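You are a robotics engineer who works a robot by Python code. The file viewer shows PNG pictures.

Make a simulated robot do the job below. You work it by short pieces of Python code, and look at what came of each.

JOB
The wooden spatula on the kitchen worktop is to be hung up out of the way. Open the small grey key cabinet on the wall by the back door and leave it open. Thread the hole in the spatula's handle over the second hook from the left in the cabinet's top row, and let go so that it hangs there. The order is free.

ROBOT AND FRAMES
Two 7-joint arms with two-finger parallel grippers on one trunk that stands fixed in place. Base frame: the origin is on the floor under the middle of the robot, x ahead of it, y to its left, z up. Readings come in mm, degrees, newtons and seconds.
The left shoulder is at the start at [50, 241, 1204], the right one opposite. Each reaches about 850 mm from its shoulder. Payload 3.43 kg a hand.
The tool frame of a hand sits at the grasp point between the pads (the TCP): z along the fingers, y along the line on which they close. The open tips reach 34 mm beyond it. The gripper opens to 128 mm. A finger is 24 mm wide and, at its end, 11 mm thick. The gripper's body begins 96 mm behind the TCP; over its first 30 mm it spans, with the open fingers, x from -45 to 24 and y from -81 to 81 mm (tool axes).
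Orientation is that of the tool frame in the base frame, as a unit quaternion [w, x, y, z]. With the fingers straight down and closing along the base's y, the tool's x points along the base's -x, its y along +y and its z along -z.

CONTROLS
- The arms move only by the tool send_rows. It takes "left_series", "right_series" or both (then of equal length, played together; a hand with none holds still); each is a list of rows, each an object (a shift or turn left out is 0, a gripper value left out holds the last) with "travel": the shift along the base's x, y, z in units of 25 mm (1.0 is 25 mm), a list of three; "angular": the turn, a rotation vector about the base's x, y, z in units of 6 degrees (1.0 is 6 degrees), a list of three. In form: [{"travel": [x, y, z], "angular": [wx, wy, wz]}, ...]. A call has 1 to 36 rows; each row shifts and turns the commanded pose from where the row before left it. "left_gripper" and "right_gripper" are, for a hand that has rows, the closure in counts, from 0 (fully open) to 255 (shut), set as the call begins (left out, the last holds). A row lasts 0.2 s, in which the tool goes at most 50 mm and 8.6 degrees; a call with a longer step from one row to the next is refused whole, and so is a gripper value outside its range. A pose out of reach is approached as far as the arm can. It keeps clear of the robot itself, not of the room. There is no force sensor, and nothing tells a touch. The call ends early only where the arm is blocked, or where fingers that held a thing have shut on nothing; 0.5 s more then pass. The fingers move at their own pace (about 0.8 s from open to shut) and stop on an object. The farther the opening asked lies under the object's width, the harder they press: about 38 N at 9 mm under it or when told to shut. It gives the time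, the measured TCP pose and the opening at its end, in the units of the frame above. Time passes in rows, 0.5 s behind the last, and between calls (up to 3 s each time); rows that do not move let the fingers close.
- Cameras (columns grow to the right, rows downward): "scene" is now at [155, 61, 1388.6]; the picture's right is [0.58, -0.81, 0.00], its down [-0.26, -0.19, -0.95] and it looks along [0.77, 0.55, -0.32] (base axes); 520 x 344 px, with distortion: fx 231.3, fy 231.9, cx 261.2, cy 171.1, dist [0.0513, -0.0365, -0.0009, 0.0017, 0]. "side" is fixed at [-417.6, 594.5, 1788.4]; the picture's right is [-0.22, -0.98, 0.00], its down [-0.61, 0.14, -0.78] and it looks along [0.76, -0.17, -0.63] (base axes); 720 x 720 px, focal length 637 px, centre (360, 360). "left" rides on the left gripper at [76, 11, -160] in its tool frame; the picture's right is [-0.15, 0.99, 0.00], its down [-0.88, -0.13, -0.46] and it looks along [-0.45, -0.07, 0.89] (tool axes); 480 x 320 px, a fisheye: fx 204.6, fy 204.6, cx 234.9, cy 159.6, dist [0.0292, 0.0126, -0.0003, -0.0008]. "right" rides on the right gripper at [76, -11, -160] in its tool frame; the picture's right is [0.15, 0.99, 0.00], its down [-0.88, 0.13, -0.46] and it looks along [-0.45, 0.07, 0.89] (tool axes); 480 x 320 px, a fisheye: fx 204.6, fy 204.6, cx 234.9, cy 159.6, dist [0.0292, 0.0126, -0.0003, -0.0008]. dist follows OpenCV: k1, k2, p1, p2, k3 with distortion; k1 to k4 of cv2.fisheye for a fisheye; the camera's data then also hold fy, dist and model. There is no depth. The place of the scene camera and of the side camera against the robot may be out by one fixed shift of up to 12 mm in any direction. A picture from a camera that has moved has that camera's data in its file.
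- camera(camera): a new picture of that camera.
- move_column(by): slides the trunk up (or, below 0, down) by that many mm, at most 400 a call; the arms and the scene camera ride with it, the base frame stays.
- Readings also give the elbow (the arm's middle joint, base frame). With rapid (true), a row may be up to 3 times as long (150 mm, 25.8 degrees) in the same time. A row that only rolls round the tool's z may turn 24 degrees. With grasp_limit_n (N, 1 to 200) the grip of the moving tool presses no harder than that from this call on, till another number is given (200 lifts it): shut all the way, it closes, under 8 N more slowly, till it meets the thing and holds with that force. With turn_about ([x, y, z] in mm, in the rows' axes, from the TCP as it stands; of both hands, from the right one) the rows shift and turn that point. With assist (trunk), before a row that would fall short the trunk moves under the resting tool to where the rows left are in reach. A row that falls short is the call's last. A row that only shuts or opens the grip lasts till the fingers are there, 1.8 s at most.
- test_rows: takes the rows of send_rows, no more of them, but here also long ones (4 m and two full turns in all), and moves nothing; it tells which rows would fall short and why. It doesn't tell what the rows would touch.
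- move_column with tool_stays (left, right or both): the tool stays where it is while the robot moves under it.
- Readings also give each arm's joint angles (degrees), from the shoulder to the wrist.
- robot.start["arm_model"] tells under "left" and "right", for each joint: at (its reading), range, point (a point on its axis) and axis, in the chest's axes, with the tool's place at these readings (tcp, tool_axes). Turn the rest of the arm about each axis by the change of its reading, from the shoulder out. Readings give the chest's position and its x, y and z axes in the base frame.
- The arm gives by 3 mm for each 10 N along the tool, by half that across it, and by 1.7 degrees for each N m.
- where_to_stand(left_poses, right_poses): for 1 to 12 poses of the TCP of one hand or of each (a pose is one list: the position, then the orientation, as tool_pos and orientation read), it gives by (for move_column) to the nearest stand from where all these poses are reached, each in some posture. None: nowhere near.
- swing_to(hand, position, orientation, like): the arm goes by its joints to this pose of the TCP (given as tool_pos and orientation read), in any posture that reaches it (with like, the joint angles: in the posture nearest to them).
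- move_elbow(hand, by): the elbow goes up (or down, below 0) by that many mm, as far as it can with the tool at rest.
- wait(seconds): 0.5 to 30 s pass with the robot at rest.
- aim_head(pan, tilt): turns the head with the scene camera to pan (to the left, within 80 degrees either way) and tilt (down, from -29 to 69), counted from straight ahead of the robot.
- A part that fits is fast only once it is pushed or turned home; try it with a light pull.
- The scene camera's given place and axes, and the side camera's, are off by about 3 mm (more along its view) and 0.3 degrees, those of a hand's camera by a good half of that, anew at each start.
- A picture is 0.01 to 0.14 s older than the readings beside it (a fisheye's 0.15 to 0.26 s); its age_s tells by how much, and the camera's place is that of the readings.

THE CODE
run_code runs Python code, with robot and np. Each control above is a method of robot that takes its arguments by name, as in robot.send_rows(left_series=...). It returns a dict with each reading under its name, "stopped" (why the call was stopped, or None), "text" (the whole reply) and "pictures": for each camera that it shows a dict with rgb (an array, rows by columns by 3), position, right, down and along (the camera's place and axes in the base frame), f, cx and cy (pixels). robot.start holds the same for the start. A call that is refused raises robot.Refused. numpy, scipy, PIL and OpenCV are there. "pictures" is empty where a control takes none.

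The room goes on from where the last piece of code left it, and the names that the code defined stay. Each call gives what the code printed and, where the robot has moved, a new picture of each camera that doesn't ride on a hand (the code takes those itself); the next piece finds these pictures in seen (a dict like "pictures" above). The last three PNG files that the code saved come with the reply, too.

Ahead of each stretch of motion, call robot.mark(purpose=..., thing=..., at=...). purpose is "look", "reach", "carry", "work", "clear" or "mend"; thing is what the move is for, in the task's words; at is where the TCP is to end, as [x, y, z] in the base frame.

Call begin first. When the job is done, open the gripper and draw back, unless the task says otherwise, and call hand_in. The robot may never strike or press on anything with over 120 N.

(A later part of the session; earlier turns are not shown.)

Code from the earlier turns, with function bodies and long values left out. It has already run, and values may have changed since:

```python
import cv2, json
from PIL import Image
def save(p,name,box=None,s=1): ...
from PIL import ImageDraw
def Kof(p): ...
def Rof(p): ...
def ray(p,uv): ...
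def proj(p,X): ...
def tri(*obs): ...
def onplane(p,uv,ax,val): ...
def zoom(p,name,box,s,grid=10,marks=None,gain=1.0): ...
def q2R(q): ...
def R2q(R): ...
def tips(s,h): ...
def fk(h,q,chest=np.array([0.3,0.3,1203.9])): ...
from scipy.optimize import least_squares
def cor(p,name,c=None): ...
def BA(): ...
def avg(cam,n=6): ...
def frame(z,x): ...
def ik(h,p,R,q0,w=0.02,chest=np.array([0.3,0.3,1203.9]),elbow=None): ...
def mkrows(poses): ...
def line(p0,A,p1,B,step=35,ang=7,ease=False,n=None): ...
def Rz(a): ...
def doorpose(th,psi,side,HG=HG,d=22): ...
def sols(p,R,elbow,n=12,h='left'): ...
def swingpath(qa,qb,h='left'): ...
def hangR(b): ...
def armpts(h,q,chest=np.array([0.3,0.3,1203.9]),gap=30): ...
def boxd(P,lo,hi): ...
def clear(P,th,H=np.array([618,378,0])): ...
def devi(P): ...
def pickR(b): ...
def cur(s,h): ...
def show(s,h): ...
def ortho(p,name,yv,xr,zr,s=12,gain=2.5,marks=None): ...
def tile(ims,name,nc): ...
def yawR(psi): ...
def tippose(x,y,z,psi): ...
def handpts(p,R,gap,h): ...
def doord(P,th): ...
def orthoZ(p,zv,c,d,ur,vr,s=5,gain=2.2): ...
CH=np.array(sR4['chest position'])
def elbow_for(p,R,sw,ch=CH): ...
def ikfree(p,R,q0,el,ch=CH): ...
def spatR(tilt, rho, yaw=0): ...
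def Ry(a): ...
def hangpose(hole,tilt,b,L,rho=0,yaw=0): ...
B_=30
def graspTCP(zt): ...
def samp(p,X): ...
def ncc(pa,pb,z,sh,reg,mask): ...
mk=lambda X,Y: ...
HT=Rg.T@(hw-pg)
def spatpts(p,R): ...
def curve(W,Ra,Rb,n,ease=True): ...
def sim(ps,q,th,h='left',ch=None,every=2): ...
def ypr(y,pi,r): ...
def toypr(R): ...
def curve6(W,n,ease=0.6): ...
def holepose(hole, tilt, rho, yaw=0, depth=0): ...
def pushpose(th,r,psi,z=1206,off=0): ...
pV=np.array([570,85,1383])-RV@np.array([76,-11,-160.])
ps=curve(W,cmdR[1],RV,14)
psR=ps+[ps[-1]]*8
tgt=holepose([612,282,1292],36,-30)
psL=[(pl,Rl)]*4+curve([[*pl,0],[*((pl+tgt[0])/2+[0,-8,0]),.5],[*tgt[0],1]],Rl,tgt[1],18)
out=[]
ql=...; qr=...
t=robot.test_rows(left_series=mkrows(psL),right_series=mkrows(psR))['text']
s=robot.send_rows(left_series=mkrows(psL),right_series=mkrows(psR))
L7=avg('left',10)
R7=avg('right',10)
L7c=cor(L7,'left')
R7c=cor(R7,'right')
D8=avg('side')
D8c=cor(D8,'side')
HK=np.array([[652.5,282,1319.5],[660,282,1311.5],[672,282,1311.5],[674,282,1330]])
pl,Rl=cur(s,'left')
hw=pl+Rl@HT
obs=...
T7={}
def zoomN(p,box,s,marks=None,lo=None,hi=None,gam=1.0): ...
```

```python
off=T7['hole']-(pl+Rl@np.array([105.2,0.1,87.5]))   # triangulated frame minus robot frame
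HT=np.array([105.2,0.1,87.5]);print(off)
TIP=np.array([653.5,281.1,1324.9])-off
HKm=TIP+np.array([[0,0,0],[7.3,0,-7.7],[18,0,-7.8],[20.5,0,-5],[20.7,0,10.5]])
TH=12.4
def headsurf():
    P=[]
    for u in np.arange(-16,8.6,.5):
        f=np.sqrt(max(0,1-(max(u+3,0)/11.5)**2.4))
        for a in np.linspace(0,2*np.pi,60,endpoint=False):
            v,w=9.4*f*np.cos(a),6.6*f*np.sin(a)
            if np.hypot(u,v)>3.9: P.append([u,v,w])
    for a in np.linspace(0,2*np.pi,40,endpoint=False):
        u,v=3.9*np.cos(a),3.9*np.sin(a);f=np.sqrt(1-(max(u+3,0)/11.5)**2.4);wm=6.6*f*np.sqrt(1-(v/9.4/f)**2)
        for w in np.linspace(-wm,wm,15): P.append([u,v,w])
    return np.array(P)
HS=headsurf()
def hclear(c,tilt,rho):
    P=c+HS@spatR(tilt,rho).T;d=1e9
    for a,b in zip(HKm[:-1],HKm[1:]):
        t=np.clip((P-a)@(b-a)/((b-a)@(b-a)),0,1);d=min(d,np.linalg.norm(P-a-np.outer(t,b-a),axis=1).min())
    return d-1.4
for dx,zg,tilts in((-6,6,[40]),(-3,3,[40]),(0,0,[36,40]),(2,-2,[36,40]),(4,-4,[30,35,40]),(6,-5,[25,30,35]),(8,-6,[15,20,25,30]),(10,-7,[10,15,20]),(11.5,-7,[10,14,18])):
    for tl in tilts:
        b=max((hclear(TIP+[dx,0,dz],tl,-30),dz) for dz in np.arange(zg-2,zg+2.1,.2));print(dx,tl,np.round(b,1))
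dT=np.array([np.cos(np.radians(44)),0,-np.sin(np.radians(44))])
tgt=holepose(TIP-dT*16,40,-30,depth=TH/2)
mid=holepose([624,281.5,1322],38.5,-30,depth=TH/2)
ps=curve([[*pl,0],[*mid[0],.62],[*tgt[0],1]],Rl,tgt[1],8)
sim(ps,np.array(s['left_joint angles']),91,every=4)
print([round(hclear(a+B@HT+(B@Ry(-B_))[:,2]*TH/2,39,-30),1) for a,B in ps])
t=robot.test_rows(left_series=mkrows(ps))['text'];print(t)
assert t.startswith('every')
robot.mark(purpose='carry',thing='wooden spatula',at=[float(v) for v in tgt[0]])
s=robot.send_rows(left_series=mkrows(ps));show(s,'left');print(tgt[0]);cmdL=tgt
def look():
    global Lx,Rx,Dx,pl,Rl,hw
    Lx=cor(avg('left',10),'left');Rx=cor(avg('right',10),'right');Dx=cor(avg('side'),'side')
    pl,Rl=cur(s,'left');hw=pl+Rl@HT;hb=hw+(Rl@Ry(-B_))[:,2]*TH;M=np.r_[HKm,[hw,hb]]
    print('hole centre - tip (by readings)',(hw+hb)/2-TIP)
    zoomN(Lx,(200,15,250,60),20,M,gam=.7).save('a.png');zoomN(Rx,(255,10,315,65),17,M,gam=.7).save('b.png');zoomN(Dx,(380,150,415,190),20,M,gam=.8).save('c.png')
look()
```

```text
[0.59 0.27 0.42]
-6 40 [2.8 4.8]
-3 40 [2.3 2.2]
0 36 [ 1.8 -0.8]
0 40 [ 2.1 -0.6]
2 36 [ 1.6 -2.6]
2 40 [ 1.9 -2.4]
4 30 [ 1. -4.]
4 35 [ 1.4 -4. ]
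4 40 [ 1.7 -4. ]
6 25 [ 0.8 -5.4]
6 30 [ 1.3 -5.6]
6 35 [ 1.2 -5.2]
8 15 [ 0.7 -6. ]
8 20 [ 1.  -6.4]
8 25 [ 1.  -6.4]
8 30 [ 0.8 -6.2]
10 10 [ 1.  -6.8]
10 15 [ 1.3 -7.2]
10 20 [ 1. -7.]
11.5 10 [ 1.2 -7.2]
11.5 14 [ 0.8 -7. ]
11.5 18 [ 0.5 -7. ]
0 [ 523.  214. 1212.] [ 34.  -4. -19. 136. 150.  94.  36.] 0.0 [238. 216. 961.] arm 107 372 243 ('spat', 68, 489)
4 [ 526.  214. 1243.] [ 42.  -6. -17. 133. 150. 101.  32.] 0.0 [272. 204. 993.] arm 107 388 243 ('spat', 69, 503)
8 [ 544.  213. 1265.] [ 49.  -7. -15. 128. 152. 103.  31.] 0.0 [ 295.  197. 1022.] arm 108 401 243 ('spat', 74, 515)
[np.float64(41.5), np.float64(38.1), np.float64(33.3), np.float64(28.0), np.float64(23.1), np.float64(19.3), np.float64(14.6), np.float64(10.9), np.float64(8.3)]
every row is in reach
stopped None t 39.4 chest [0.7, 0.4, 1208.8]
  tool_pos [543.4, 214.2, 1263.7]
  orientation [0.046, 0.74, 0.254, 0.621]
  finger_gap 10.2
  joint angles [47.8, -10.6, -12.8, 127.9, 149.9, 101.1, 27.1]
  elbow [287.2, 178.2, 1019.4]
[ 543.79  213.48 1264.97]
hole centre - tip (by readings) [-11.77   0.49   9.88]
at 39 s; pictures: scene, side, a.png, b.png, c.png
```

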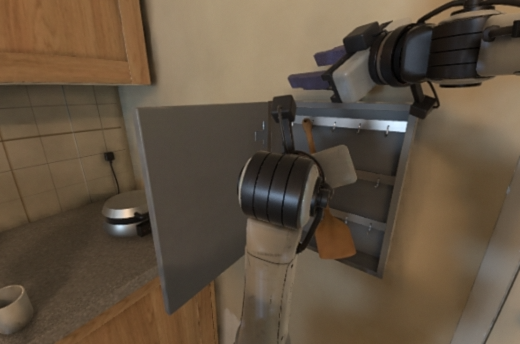

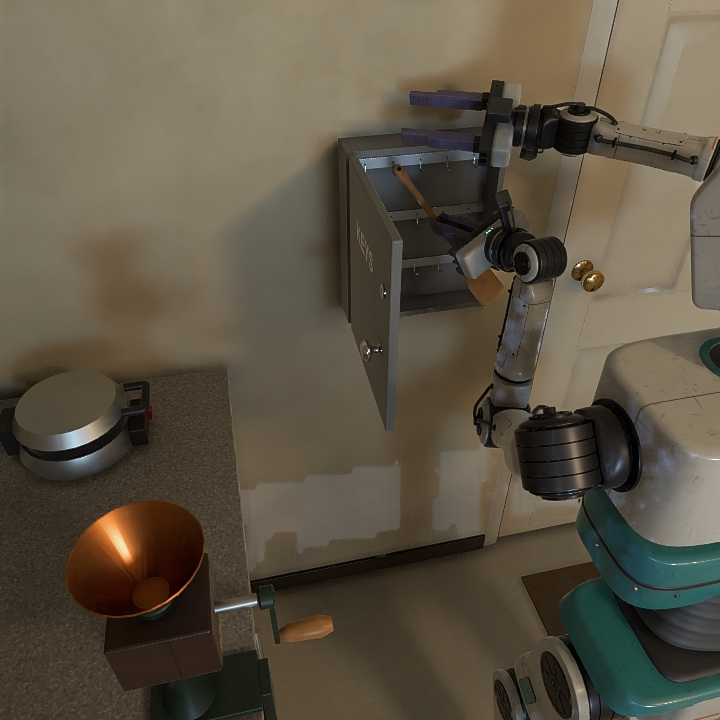

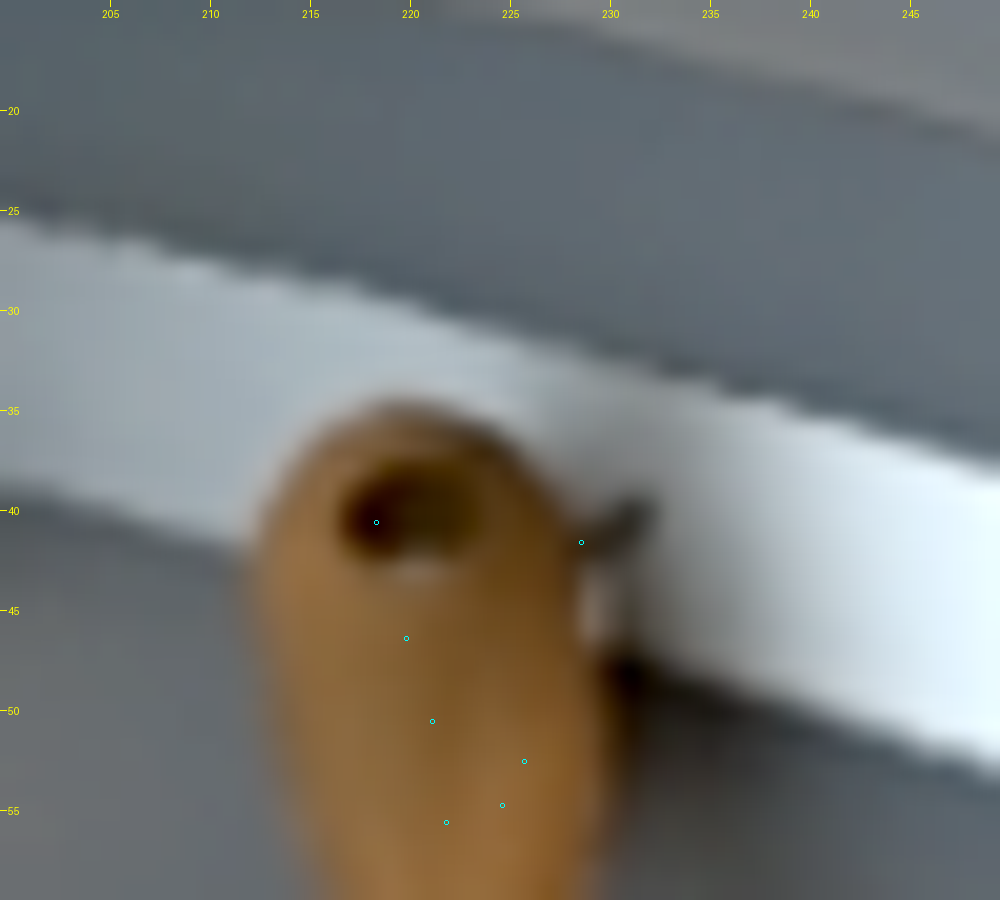

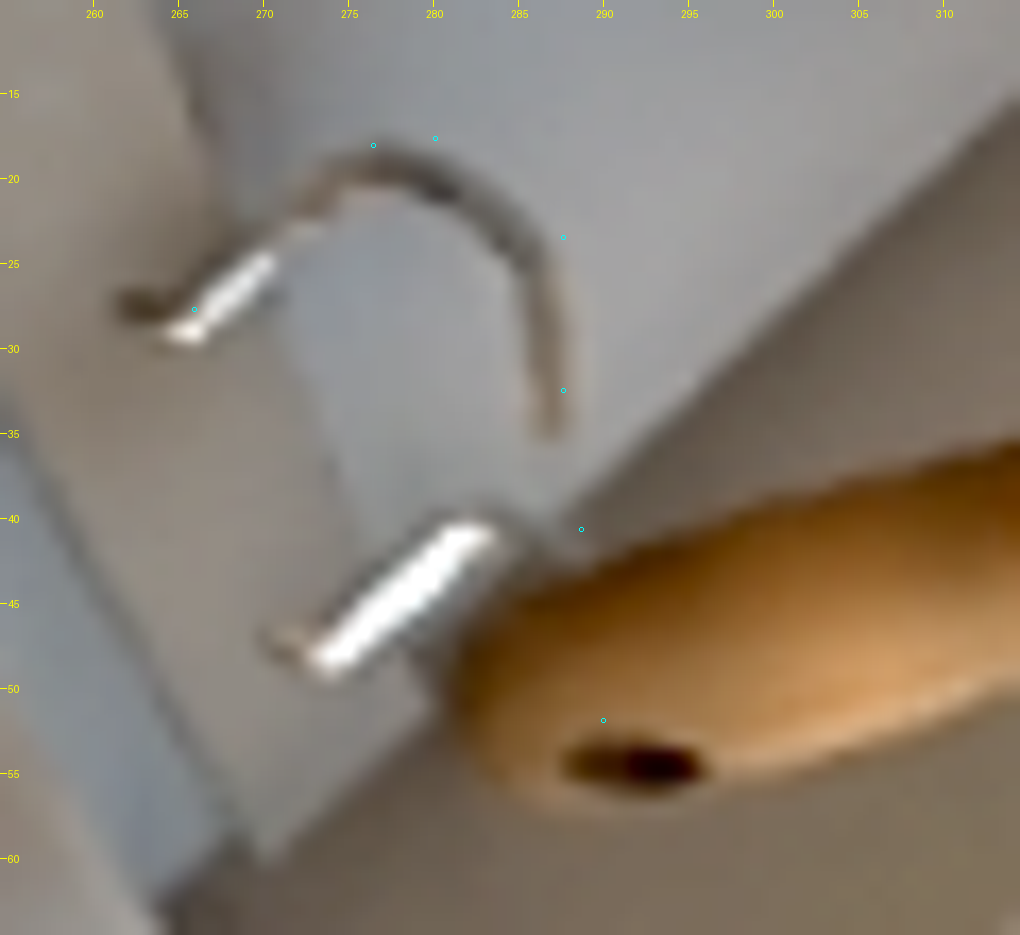

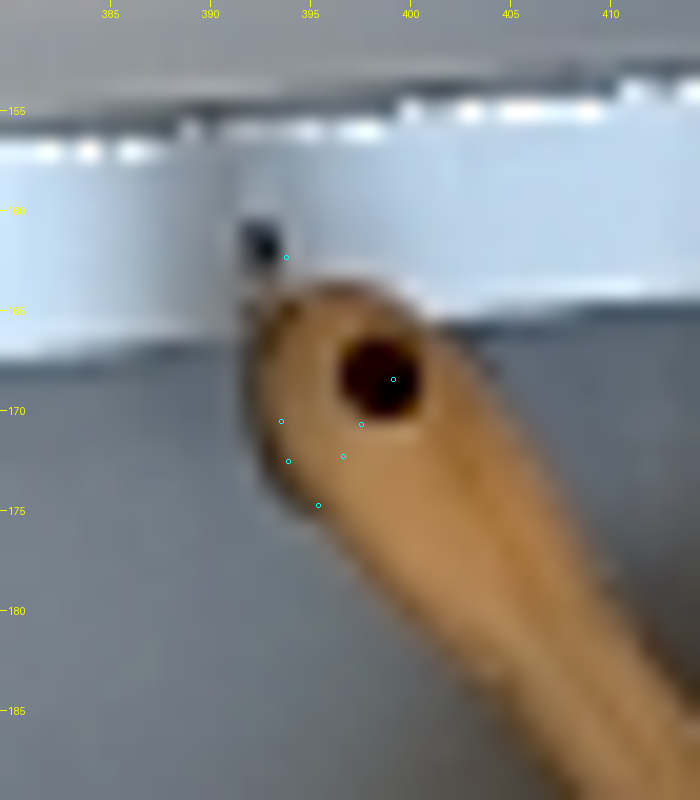

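```python
ROOT=TIP+np.array([23.7,0,11.1])
def rel(ob):
    def f(X): return np.concatenate([(proj(p,X)[0]-proj(p,ref)[0])-(np.array(h)-r) for p,ref,r,h in ob])
    o=least_squares(f,TIP.copy());return o.x-TIP,o.fun
oL=(Lx,ROOT,(231.2,40.3),(220,40.2));oR=(Rx,ROOT,(262.8,27.4),(291.8,54.6));oR2=(Rx,TIP,(286.9,33.9),(291.8,54.6));oD=(Dx,ROOT,(392.6,161.5),(398.5,168.4))
zs=(Rl@Ry(-B_))[:,2];nT=np.array([np.sin(np.radians(46)),0,np.cos(np.radians(46))]);print(zs)
for ob in([oL,oR],[oL,oR2],[oD,oR],[oL,oR,oR2,oD]):
    X,r=rel(ob);c=X+zs*6;print(X,r,'centre',c,'n',c@nT)
print('root check',tri((Lx,(231.2,40.3)),(Rx,(262.8,27.4))),tri((Lx,(231.2,40.3)),(Dx,(392.6,161.5))))
# rail features in left picture now vs before
def orthoX(p,xv,yr,zr,s=6):
    ys=np.arange(yr[1],yr[0],-1/s);zs=np.arange(zr[1],zr[0],-1/s);Y,Z=np.meshgrid(ys,zs)
    uv=proj(p,np.c_[np.full(Y.size,xv),Y.ravel(),Z.ravel()]).astype(np.float32)
    im=cv2.remap(p['rgb'],uv[:,0].reshape(Y.shape),uv[:,1].reshape(Y.shape),cv2.INTER_CUBIC)
    im=Image.fromarray(((im/255.)**.6*255).astype(np.uint8));d=ImageDraw.Draw(im)
    for y in range(yr[0]//10*10+10,yr[1],10):
        d.text(((yr[1]-y)*s-8,2),str(y),fill='yellow')
        for z in range(zr[0]//10*10+10,zr[1],10): d.ellipse([(yr[1]-y)*s-1,(zr[1]-z)*s-1,(yr[1]-y)*s+1,(zr[1]-z)*s+1],fill='red')
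    return im
tile([orthoX(p,677.3,(165,345),(1310,1350),s=7) for p in(L7c,Lx,Dx)],'a.png',1)
```

```text
[ 0.77 -0.   -0.64]
[-20.06  -0.73  13.92] [-0.    0.04 -0.02  0.02] centre [-15.46  -0.74  10.07] n -4.126804985629536
[-19.63  -0.61  13.62] [-0.01  0.25 -0.15  0.15] centre [-15.03  -0.63   9.76] n -4.032676637296938
[-19.41   0.75  13.95] [ 0.13  0.76 -0.41  0.18] centre [-14.81   0.73  10.1 ] n -3.6344932109074173
[-19.47  -0.08  13.76] [-0.36  0.01 -0.29 -0.23 -0.33  0.34  0.58  0.84] centre [-14.87  -0.09   9.9 ] n -3.815462490029226
root check (array([ 674.91,  278.14, 1337.44]), array([0.01, 0.01])) (array([ 680.83,  280.67, 1335.29]), array([1.51, 1.51]))
at 39 s; pictures: a.png
```

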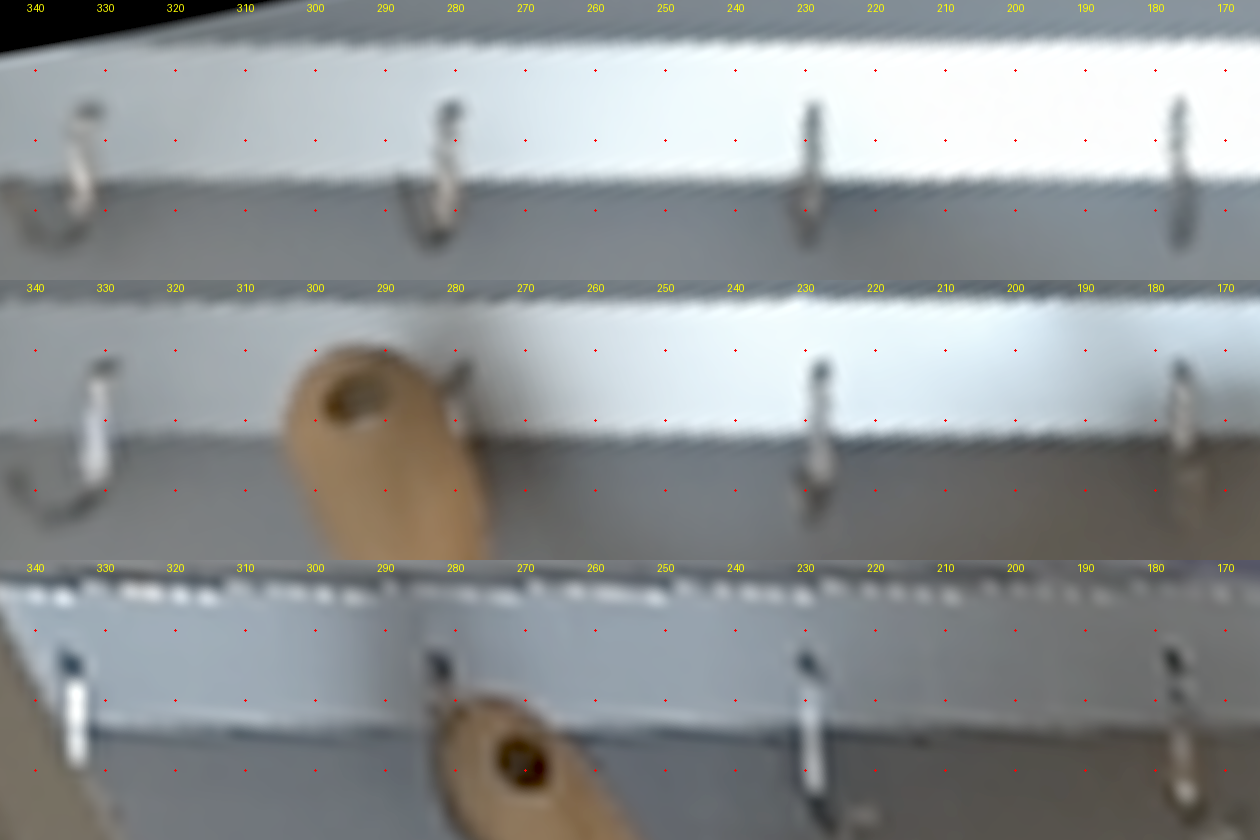

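```python
def nudge(d,n=3):
    global s,cmdL
    d=np.array(d,float);s=robot.send_rows(left_series=[{'travel':[float(v) for v in d/n/25]}]*n);cmdL=(cmdL[0]+d,cmdL[1]);show(s,'left');print('cmd',cmdL[0])
Lprev,Rprev=Lx,Rx
robot.mark(purpose='work',thing="hole in the spatula's handle over the second hook",at=[float(v) for v in cmdL[0]+[8,.3,-4.3]])
nudge([8,.3,-4.3]);look()
```

```text
stopped None t 40.3 chest [0.7, 0.5, 1208.8]
  tool_pos [552.2, 214.4, 1261.4]
  orientation [0.046, 0.739, 0.253, 0.622]
  finger_gap 10.2
  joint angles [47.2, -10.4, -12.3, 126.7, 150.4, 99.3, 27.7]
  elbow [288.3, 180.6, 1015.2]
cmd [ 551.79  213.78 1260.67]
hole centre - tip (by readings) [-3.12  0.48  7.97]
at 40 s; pictures: scene, side, a.png, b.png, c.png
```

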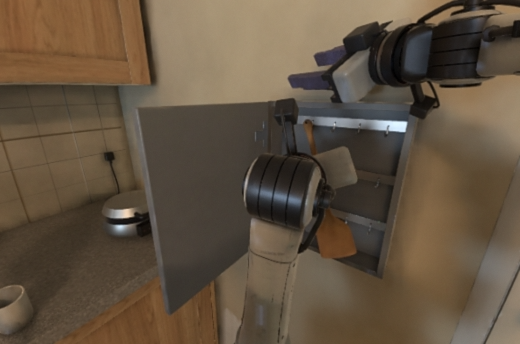

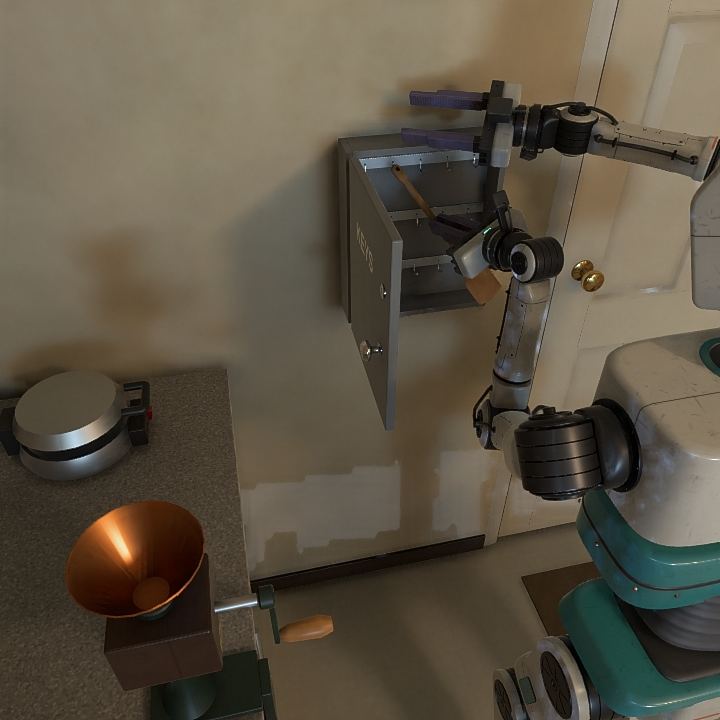

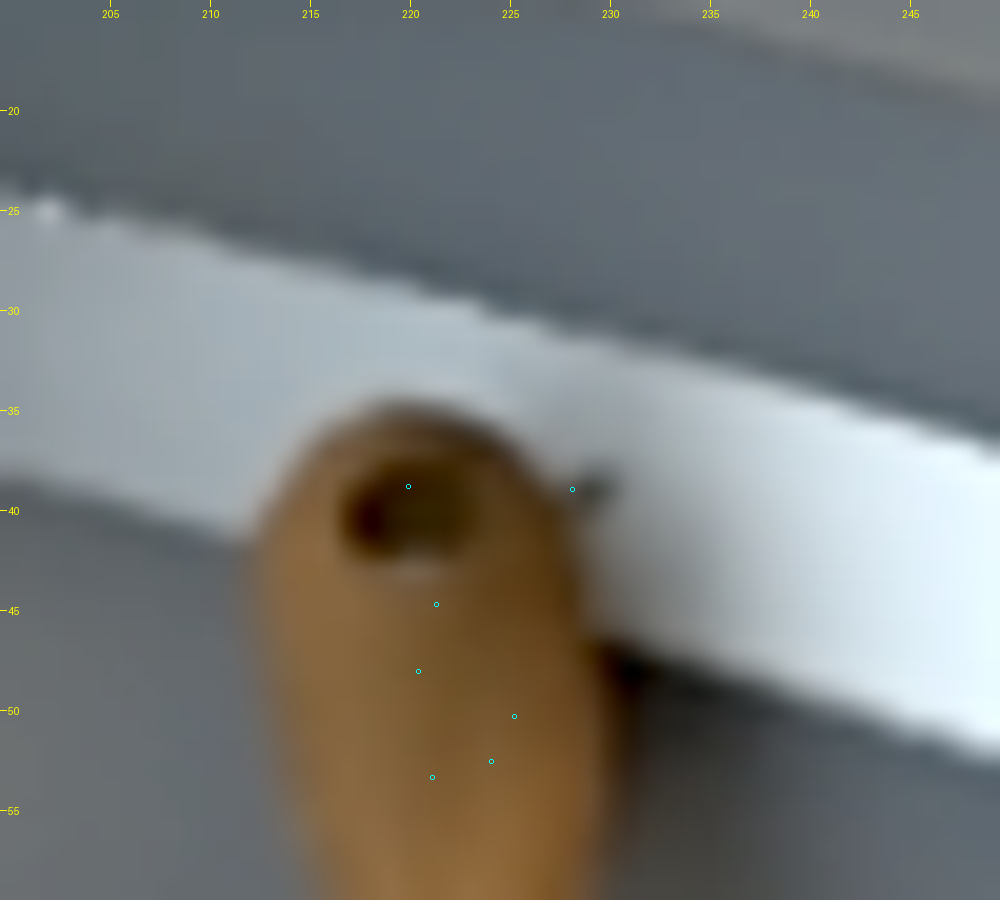

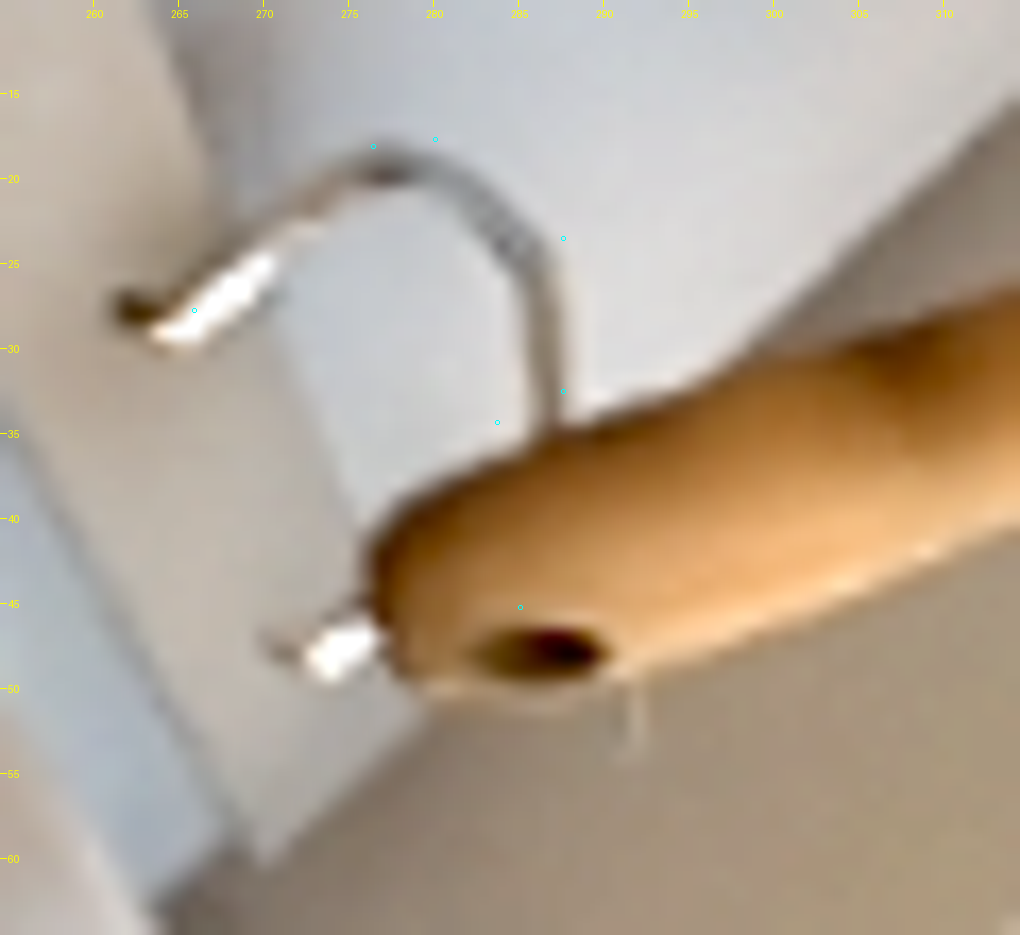

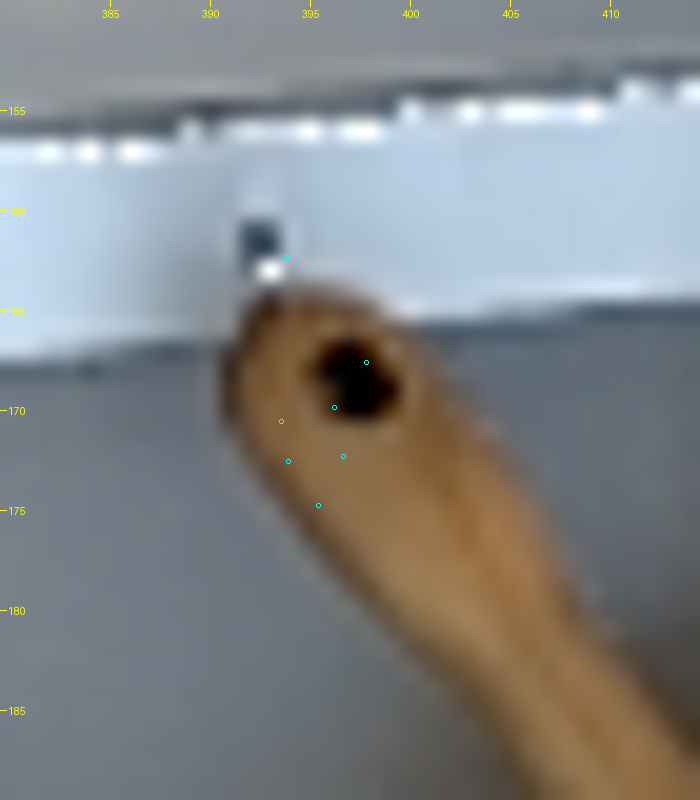

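```python
def report(l_root,l_hole,r_root,r_hole,d_hole):
    oL=(Lx,ROOT,l_root,l_hole);oR=(Rx,ROOT,r_root,r_hole);oR2=(Rx,TIP,np.array(r_root)+[24.1,6.4],r_hole);oD=(Dx,ROOT,(392.6,161.5),d_hole)
    zs=(Rl@Ry(-B_))[:,2]
    for ob in([oL,oR],[oL,oR2],[oD,oR],[oL,oR,oR2,oD]):
        X,r=rel(ob);c=X+zs*6;print(X,r,'centre',c,'n',round(c@nT,2))
report((229.2,38.8),(220,40.2),(262.5,27.6),(286.2,48),(397.2,168.5))
tile([orthoX(p,677.3,(165,345),(1310,1350),s=7) for p in(Lprev,Lx,Dx)],'a.png',1)
```

```text
[-11.2   -0.73  11.78] [ 0.02 -0.47  0.29 -0.29] centre [-6.59 -0.74  7.94] n 0.77
[-10.85  -0.64  11.52] [ 0.01 -0.29  0.18 -0.18] centre [-6.24 -0.66  7.68] n 0.85
[-10.61   0.87  11.77] [-0.01 -0.06  0.03 -0.02] centre [-6.    0.86  7.93] n 1.19
[-10.68  -0.05  11.63] [-0.39 -0.52  0.09 -0.45  0.04  0.02  0.49 -0.02] centre [-6.07 -0.06  7.79] n 1.04
at 40 s; pictures: a.png
```

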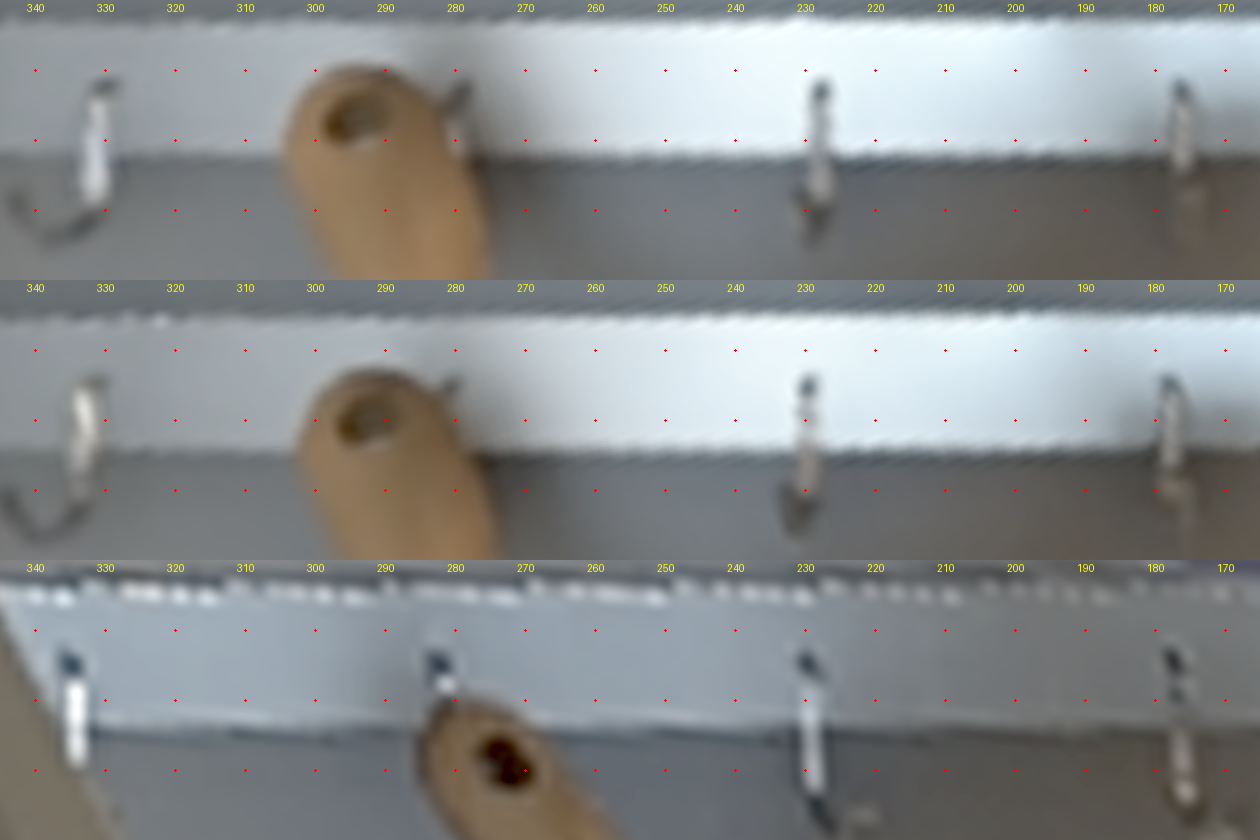

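```python
ds=[[0.8,0,-2],[0.8,0,-1.9]]+[[1.9,0,-1.75]]*4
tot=np.sum(ds,0)
robot.mark(purpose='work',thing="hole in the spatula's handle over the second hook",at=[float(v) for v in cmdL[0]+tot])
s=robot.send_rows(left_series=[{'travel':[v/25 for v in d]} for d in ds]);cmdL=(cmdL[0]+tot,cmdL[1]);show(s,'left');print(cmdL[0]);look()
```

```text
stopped None t 41.8 chest [0.7, 0.5, 1208.8]
  tool_pos [559.6, 215.3, 1249.1]
  orientation [0.047, 0.739, 0.254, 0.622]
  finger_gap 10.2
  joint angles [45.0, -10.1, -12.2, 125.9, 150.8, 96.4, 28.8]
  elbow [279.3, 184.5, 1006.7]
[ 560.99  213.78 1249.77]
hole centre - tip (by readings) [ 4.24  1.6  -4.47]
at 42 s; pictures: scene, side, a.png, b.png, c.png
```

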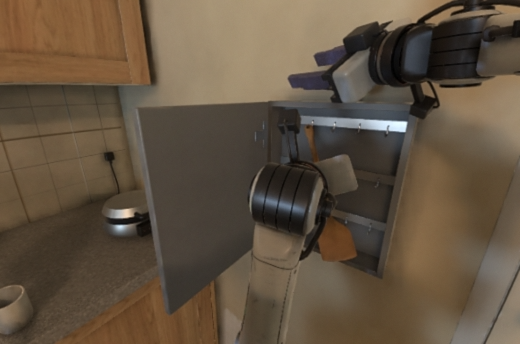

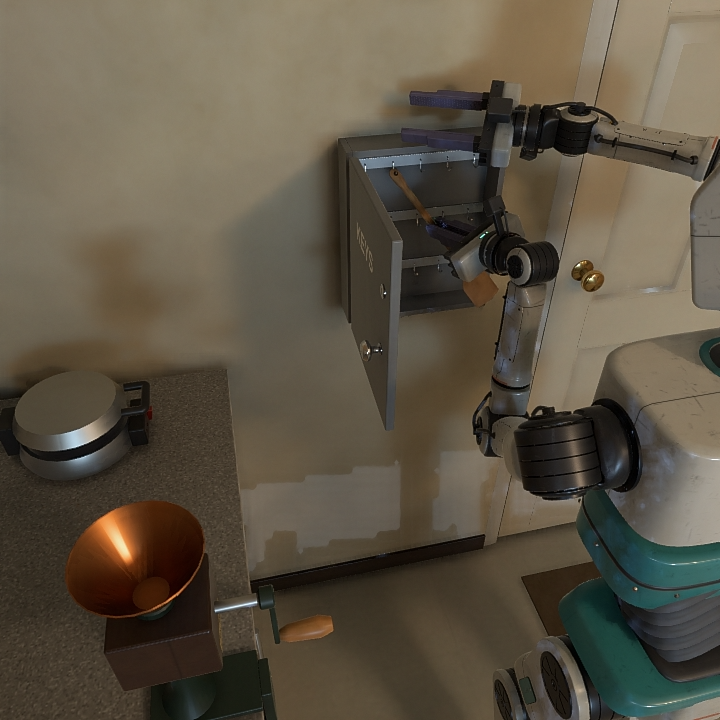

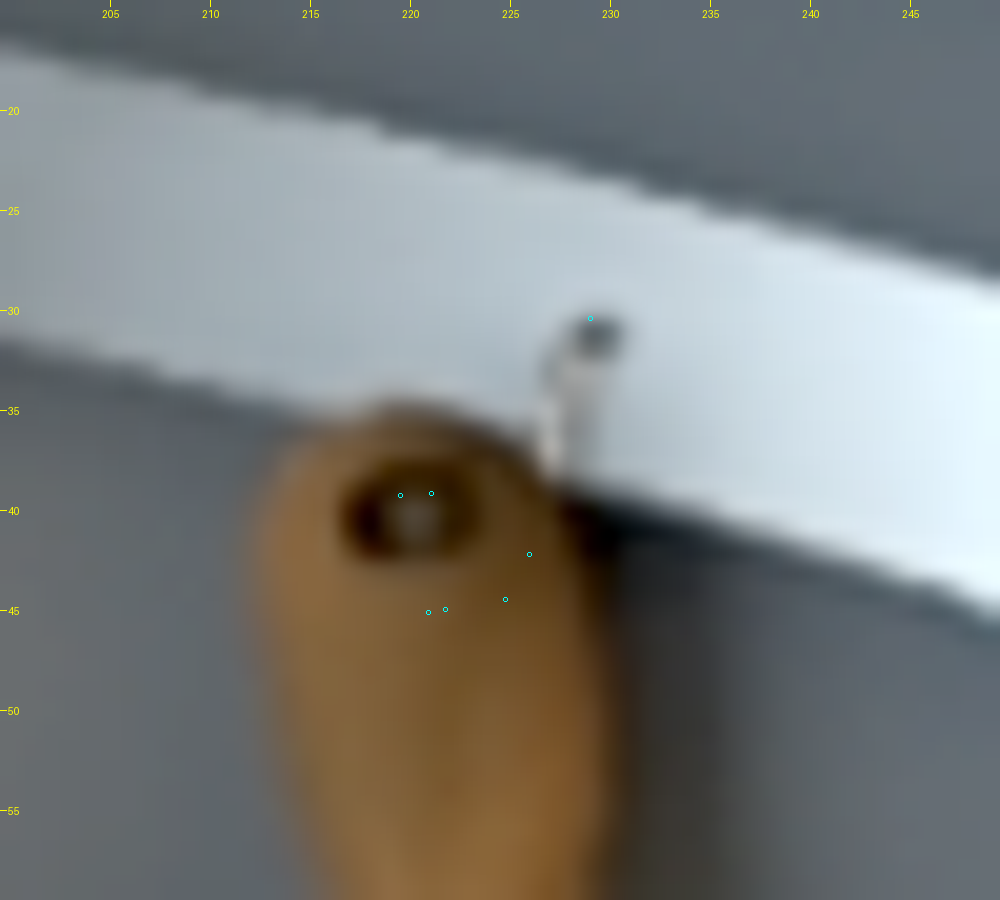

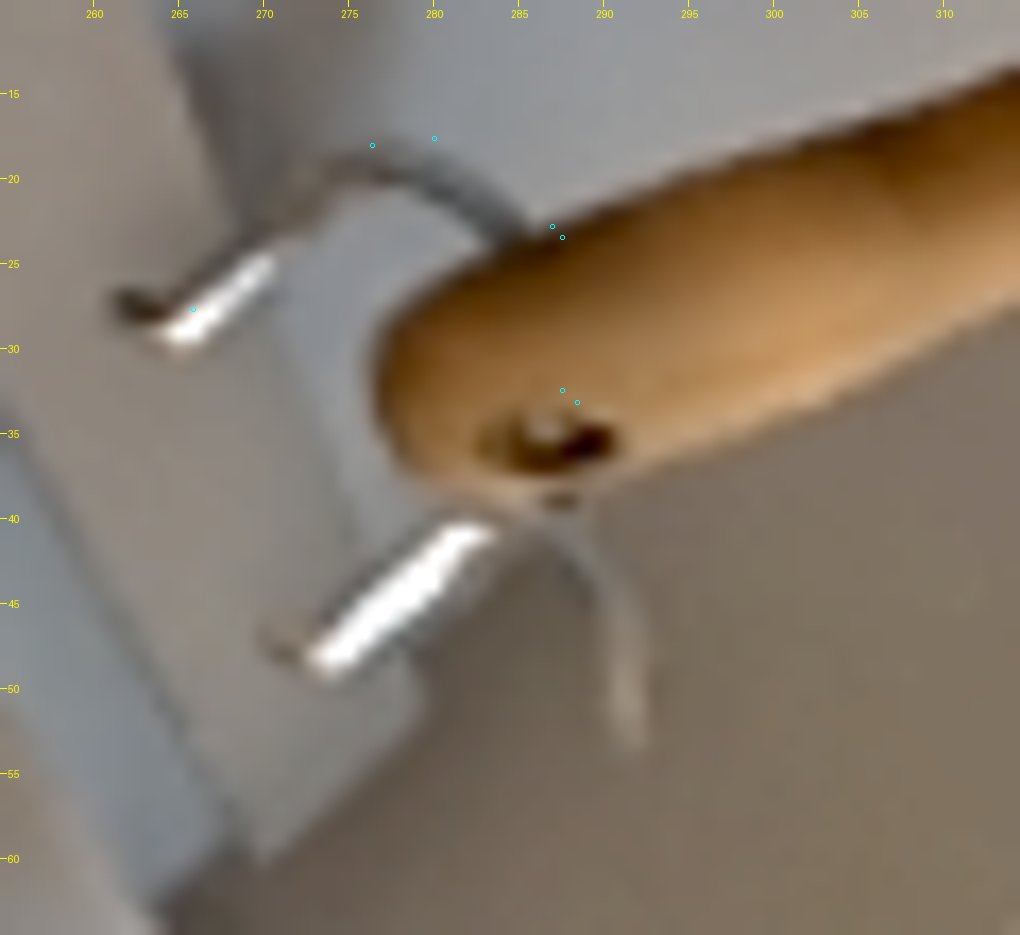

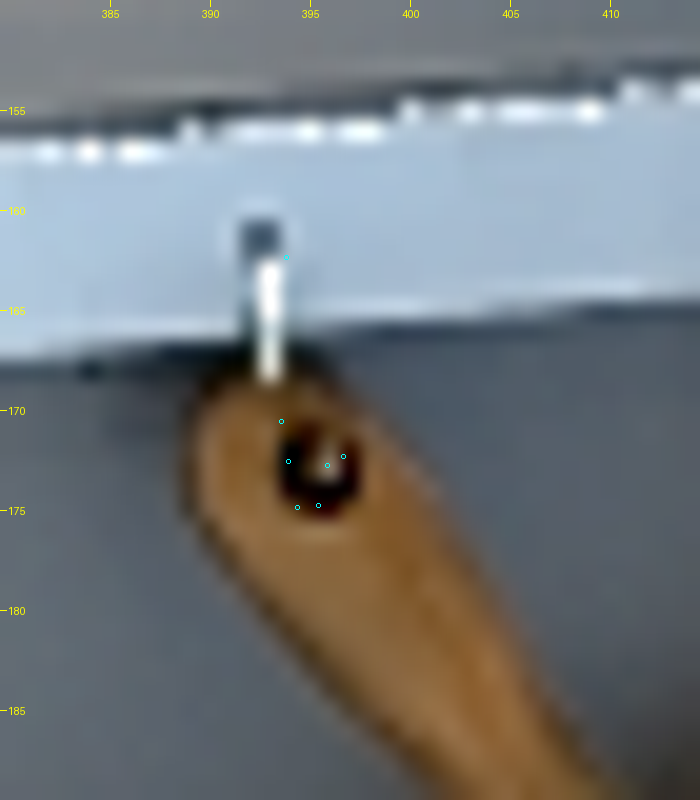

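```python
report((229.3,31.3),(220,40.2),(262.5,27.5),(286.6,35.5),(395.4,172.9))
def about(cmd,keys,ns):
    # keys: (shift of hole centre from now, tilt, rho); returns commanded poses
    c0=cmd[0]+cmd[1]@HT+(cmd[1]@Ry(-B_))[:,2]*6;out=[cmd];K=np.array(keys,float)
    for a,b,n in zip(K[:-1],K[1:],ns):
        for t in np.linspace(0,1,n+1)[1:]:
            k=a+(b-a)*t;out.append(holepose(c0+k[:3],k[3],k[4],depth=6))
    return out
ps=about(cmdL,[[0,0,0,40,-30],[2.6,-.2,-2.6,31,-28],[4.6,-.2,-3.5,22,-25]],[4,4])
sim(ps,np.array(s['left_joint angles']),91,every=4)
t=robot.test_rows(left_series=mkrows(ps))['text'];print(t);assert t.startswith('every')
robot.mark(purpose='work',thing="hole in the spatula's handle over the second hook",at=[float(v) for v in ps[-1][0]])
s=robot.send_rows(left_series=mkrows(ps));cmdL=ps[-1];show(s,'left');print(cmdL[0]);look()
```

```text
[-1.43  0.3   1.1 ] [-0.02 -0.61  0.35 -0.4 ] centre [ 3.19  0.28 -2.74] n 0.39
[-1.07  0.37  0.83] [-0.01 -0.42  0.24 -0.27] centre [ 3.54  0.35 -3.  ] n 0.46
[-1.14  1.42  0.94] [-0.13 -0.69  0.37 -0.17] centre [ 3.47  1.4  -2.9 ] n 0.48
[-1.08  0.75  0.89] [-0.31 -0.54  0.29 -0.54  0.25 -0.06  0.22 -0.7 ] centre [ 3.53  0.73 -2.95] n 0.49
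0 [ 561.  214. 1250.] [ 45. -10. -13. 125. 150.  97.  29.] 0.0 [ 281.  181. 1009.] arm 107 412 244 ('spat', 82, 507)
4 [ 575.  218. 1231.] [ 35.  -6. -14. 127. 152.  80.  35.] 0.0 [243. 205. 968.] arm 100 383 244 ('spat', 83, 489)
8 [ 590.  224. 1215.] [ 27.  -1. -14. 125. 151.  61.  42.] 0.0 [207. 232. 940.] arm 89 354 240 ('spat', 84, 469)
every row is in reach
stopped None t 44.1 chest [0.4, 0.2, 1209.2]
  tool_pos [588.6, 226.6, 1213.4]
  orientation [0.072, 0.641, 0.203, 0.737]
  finger_gap 10.2
  joint angles [26.3, -0.6, -13.1, 125.1, 151.6, 60.5, 41.3]
  elbow [204.8, 231.3, 942.1]
[ 590.19  224.02 1214.59]
hole centre - tip (by readings) [ 8.95  2.28 -8.66]
at 44 s; pictures: scene, side, a.png, b.png, c.png
```

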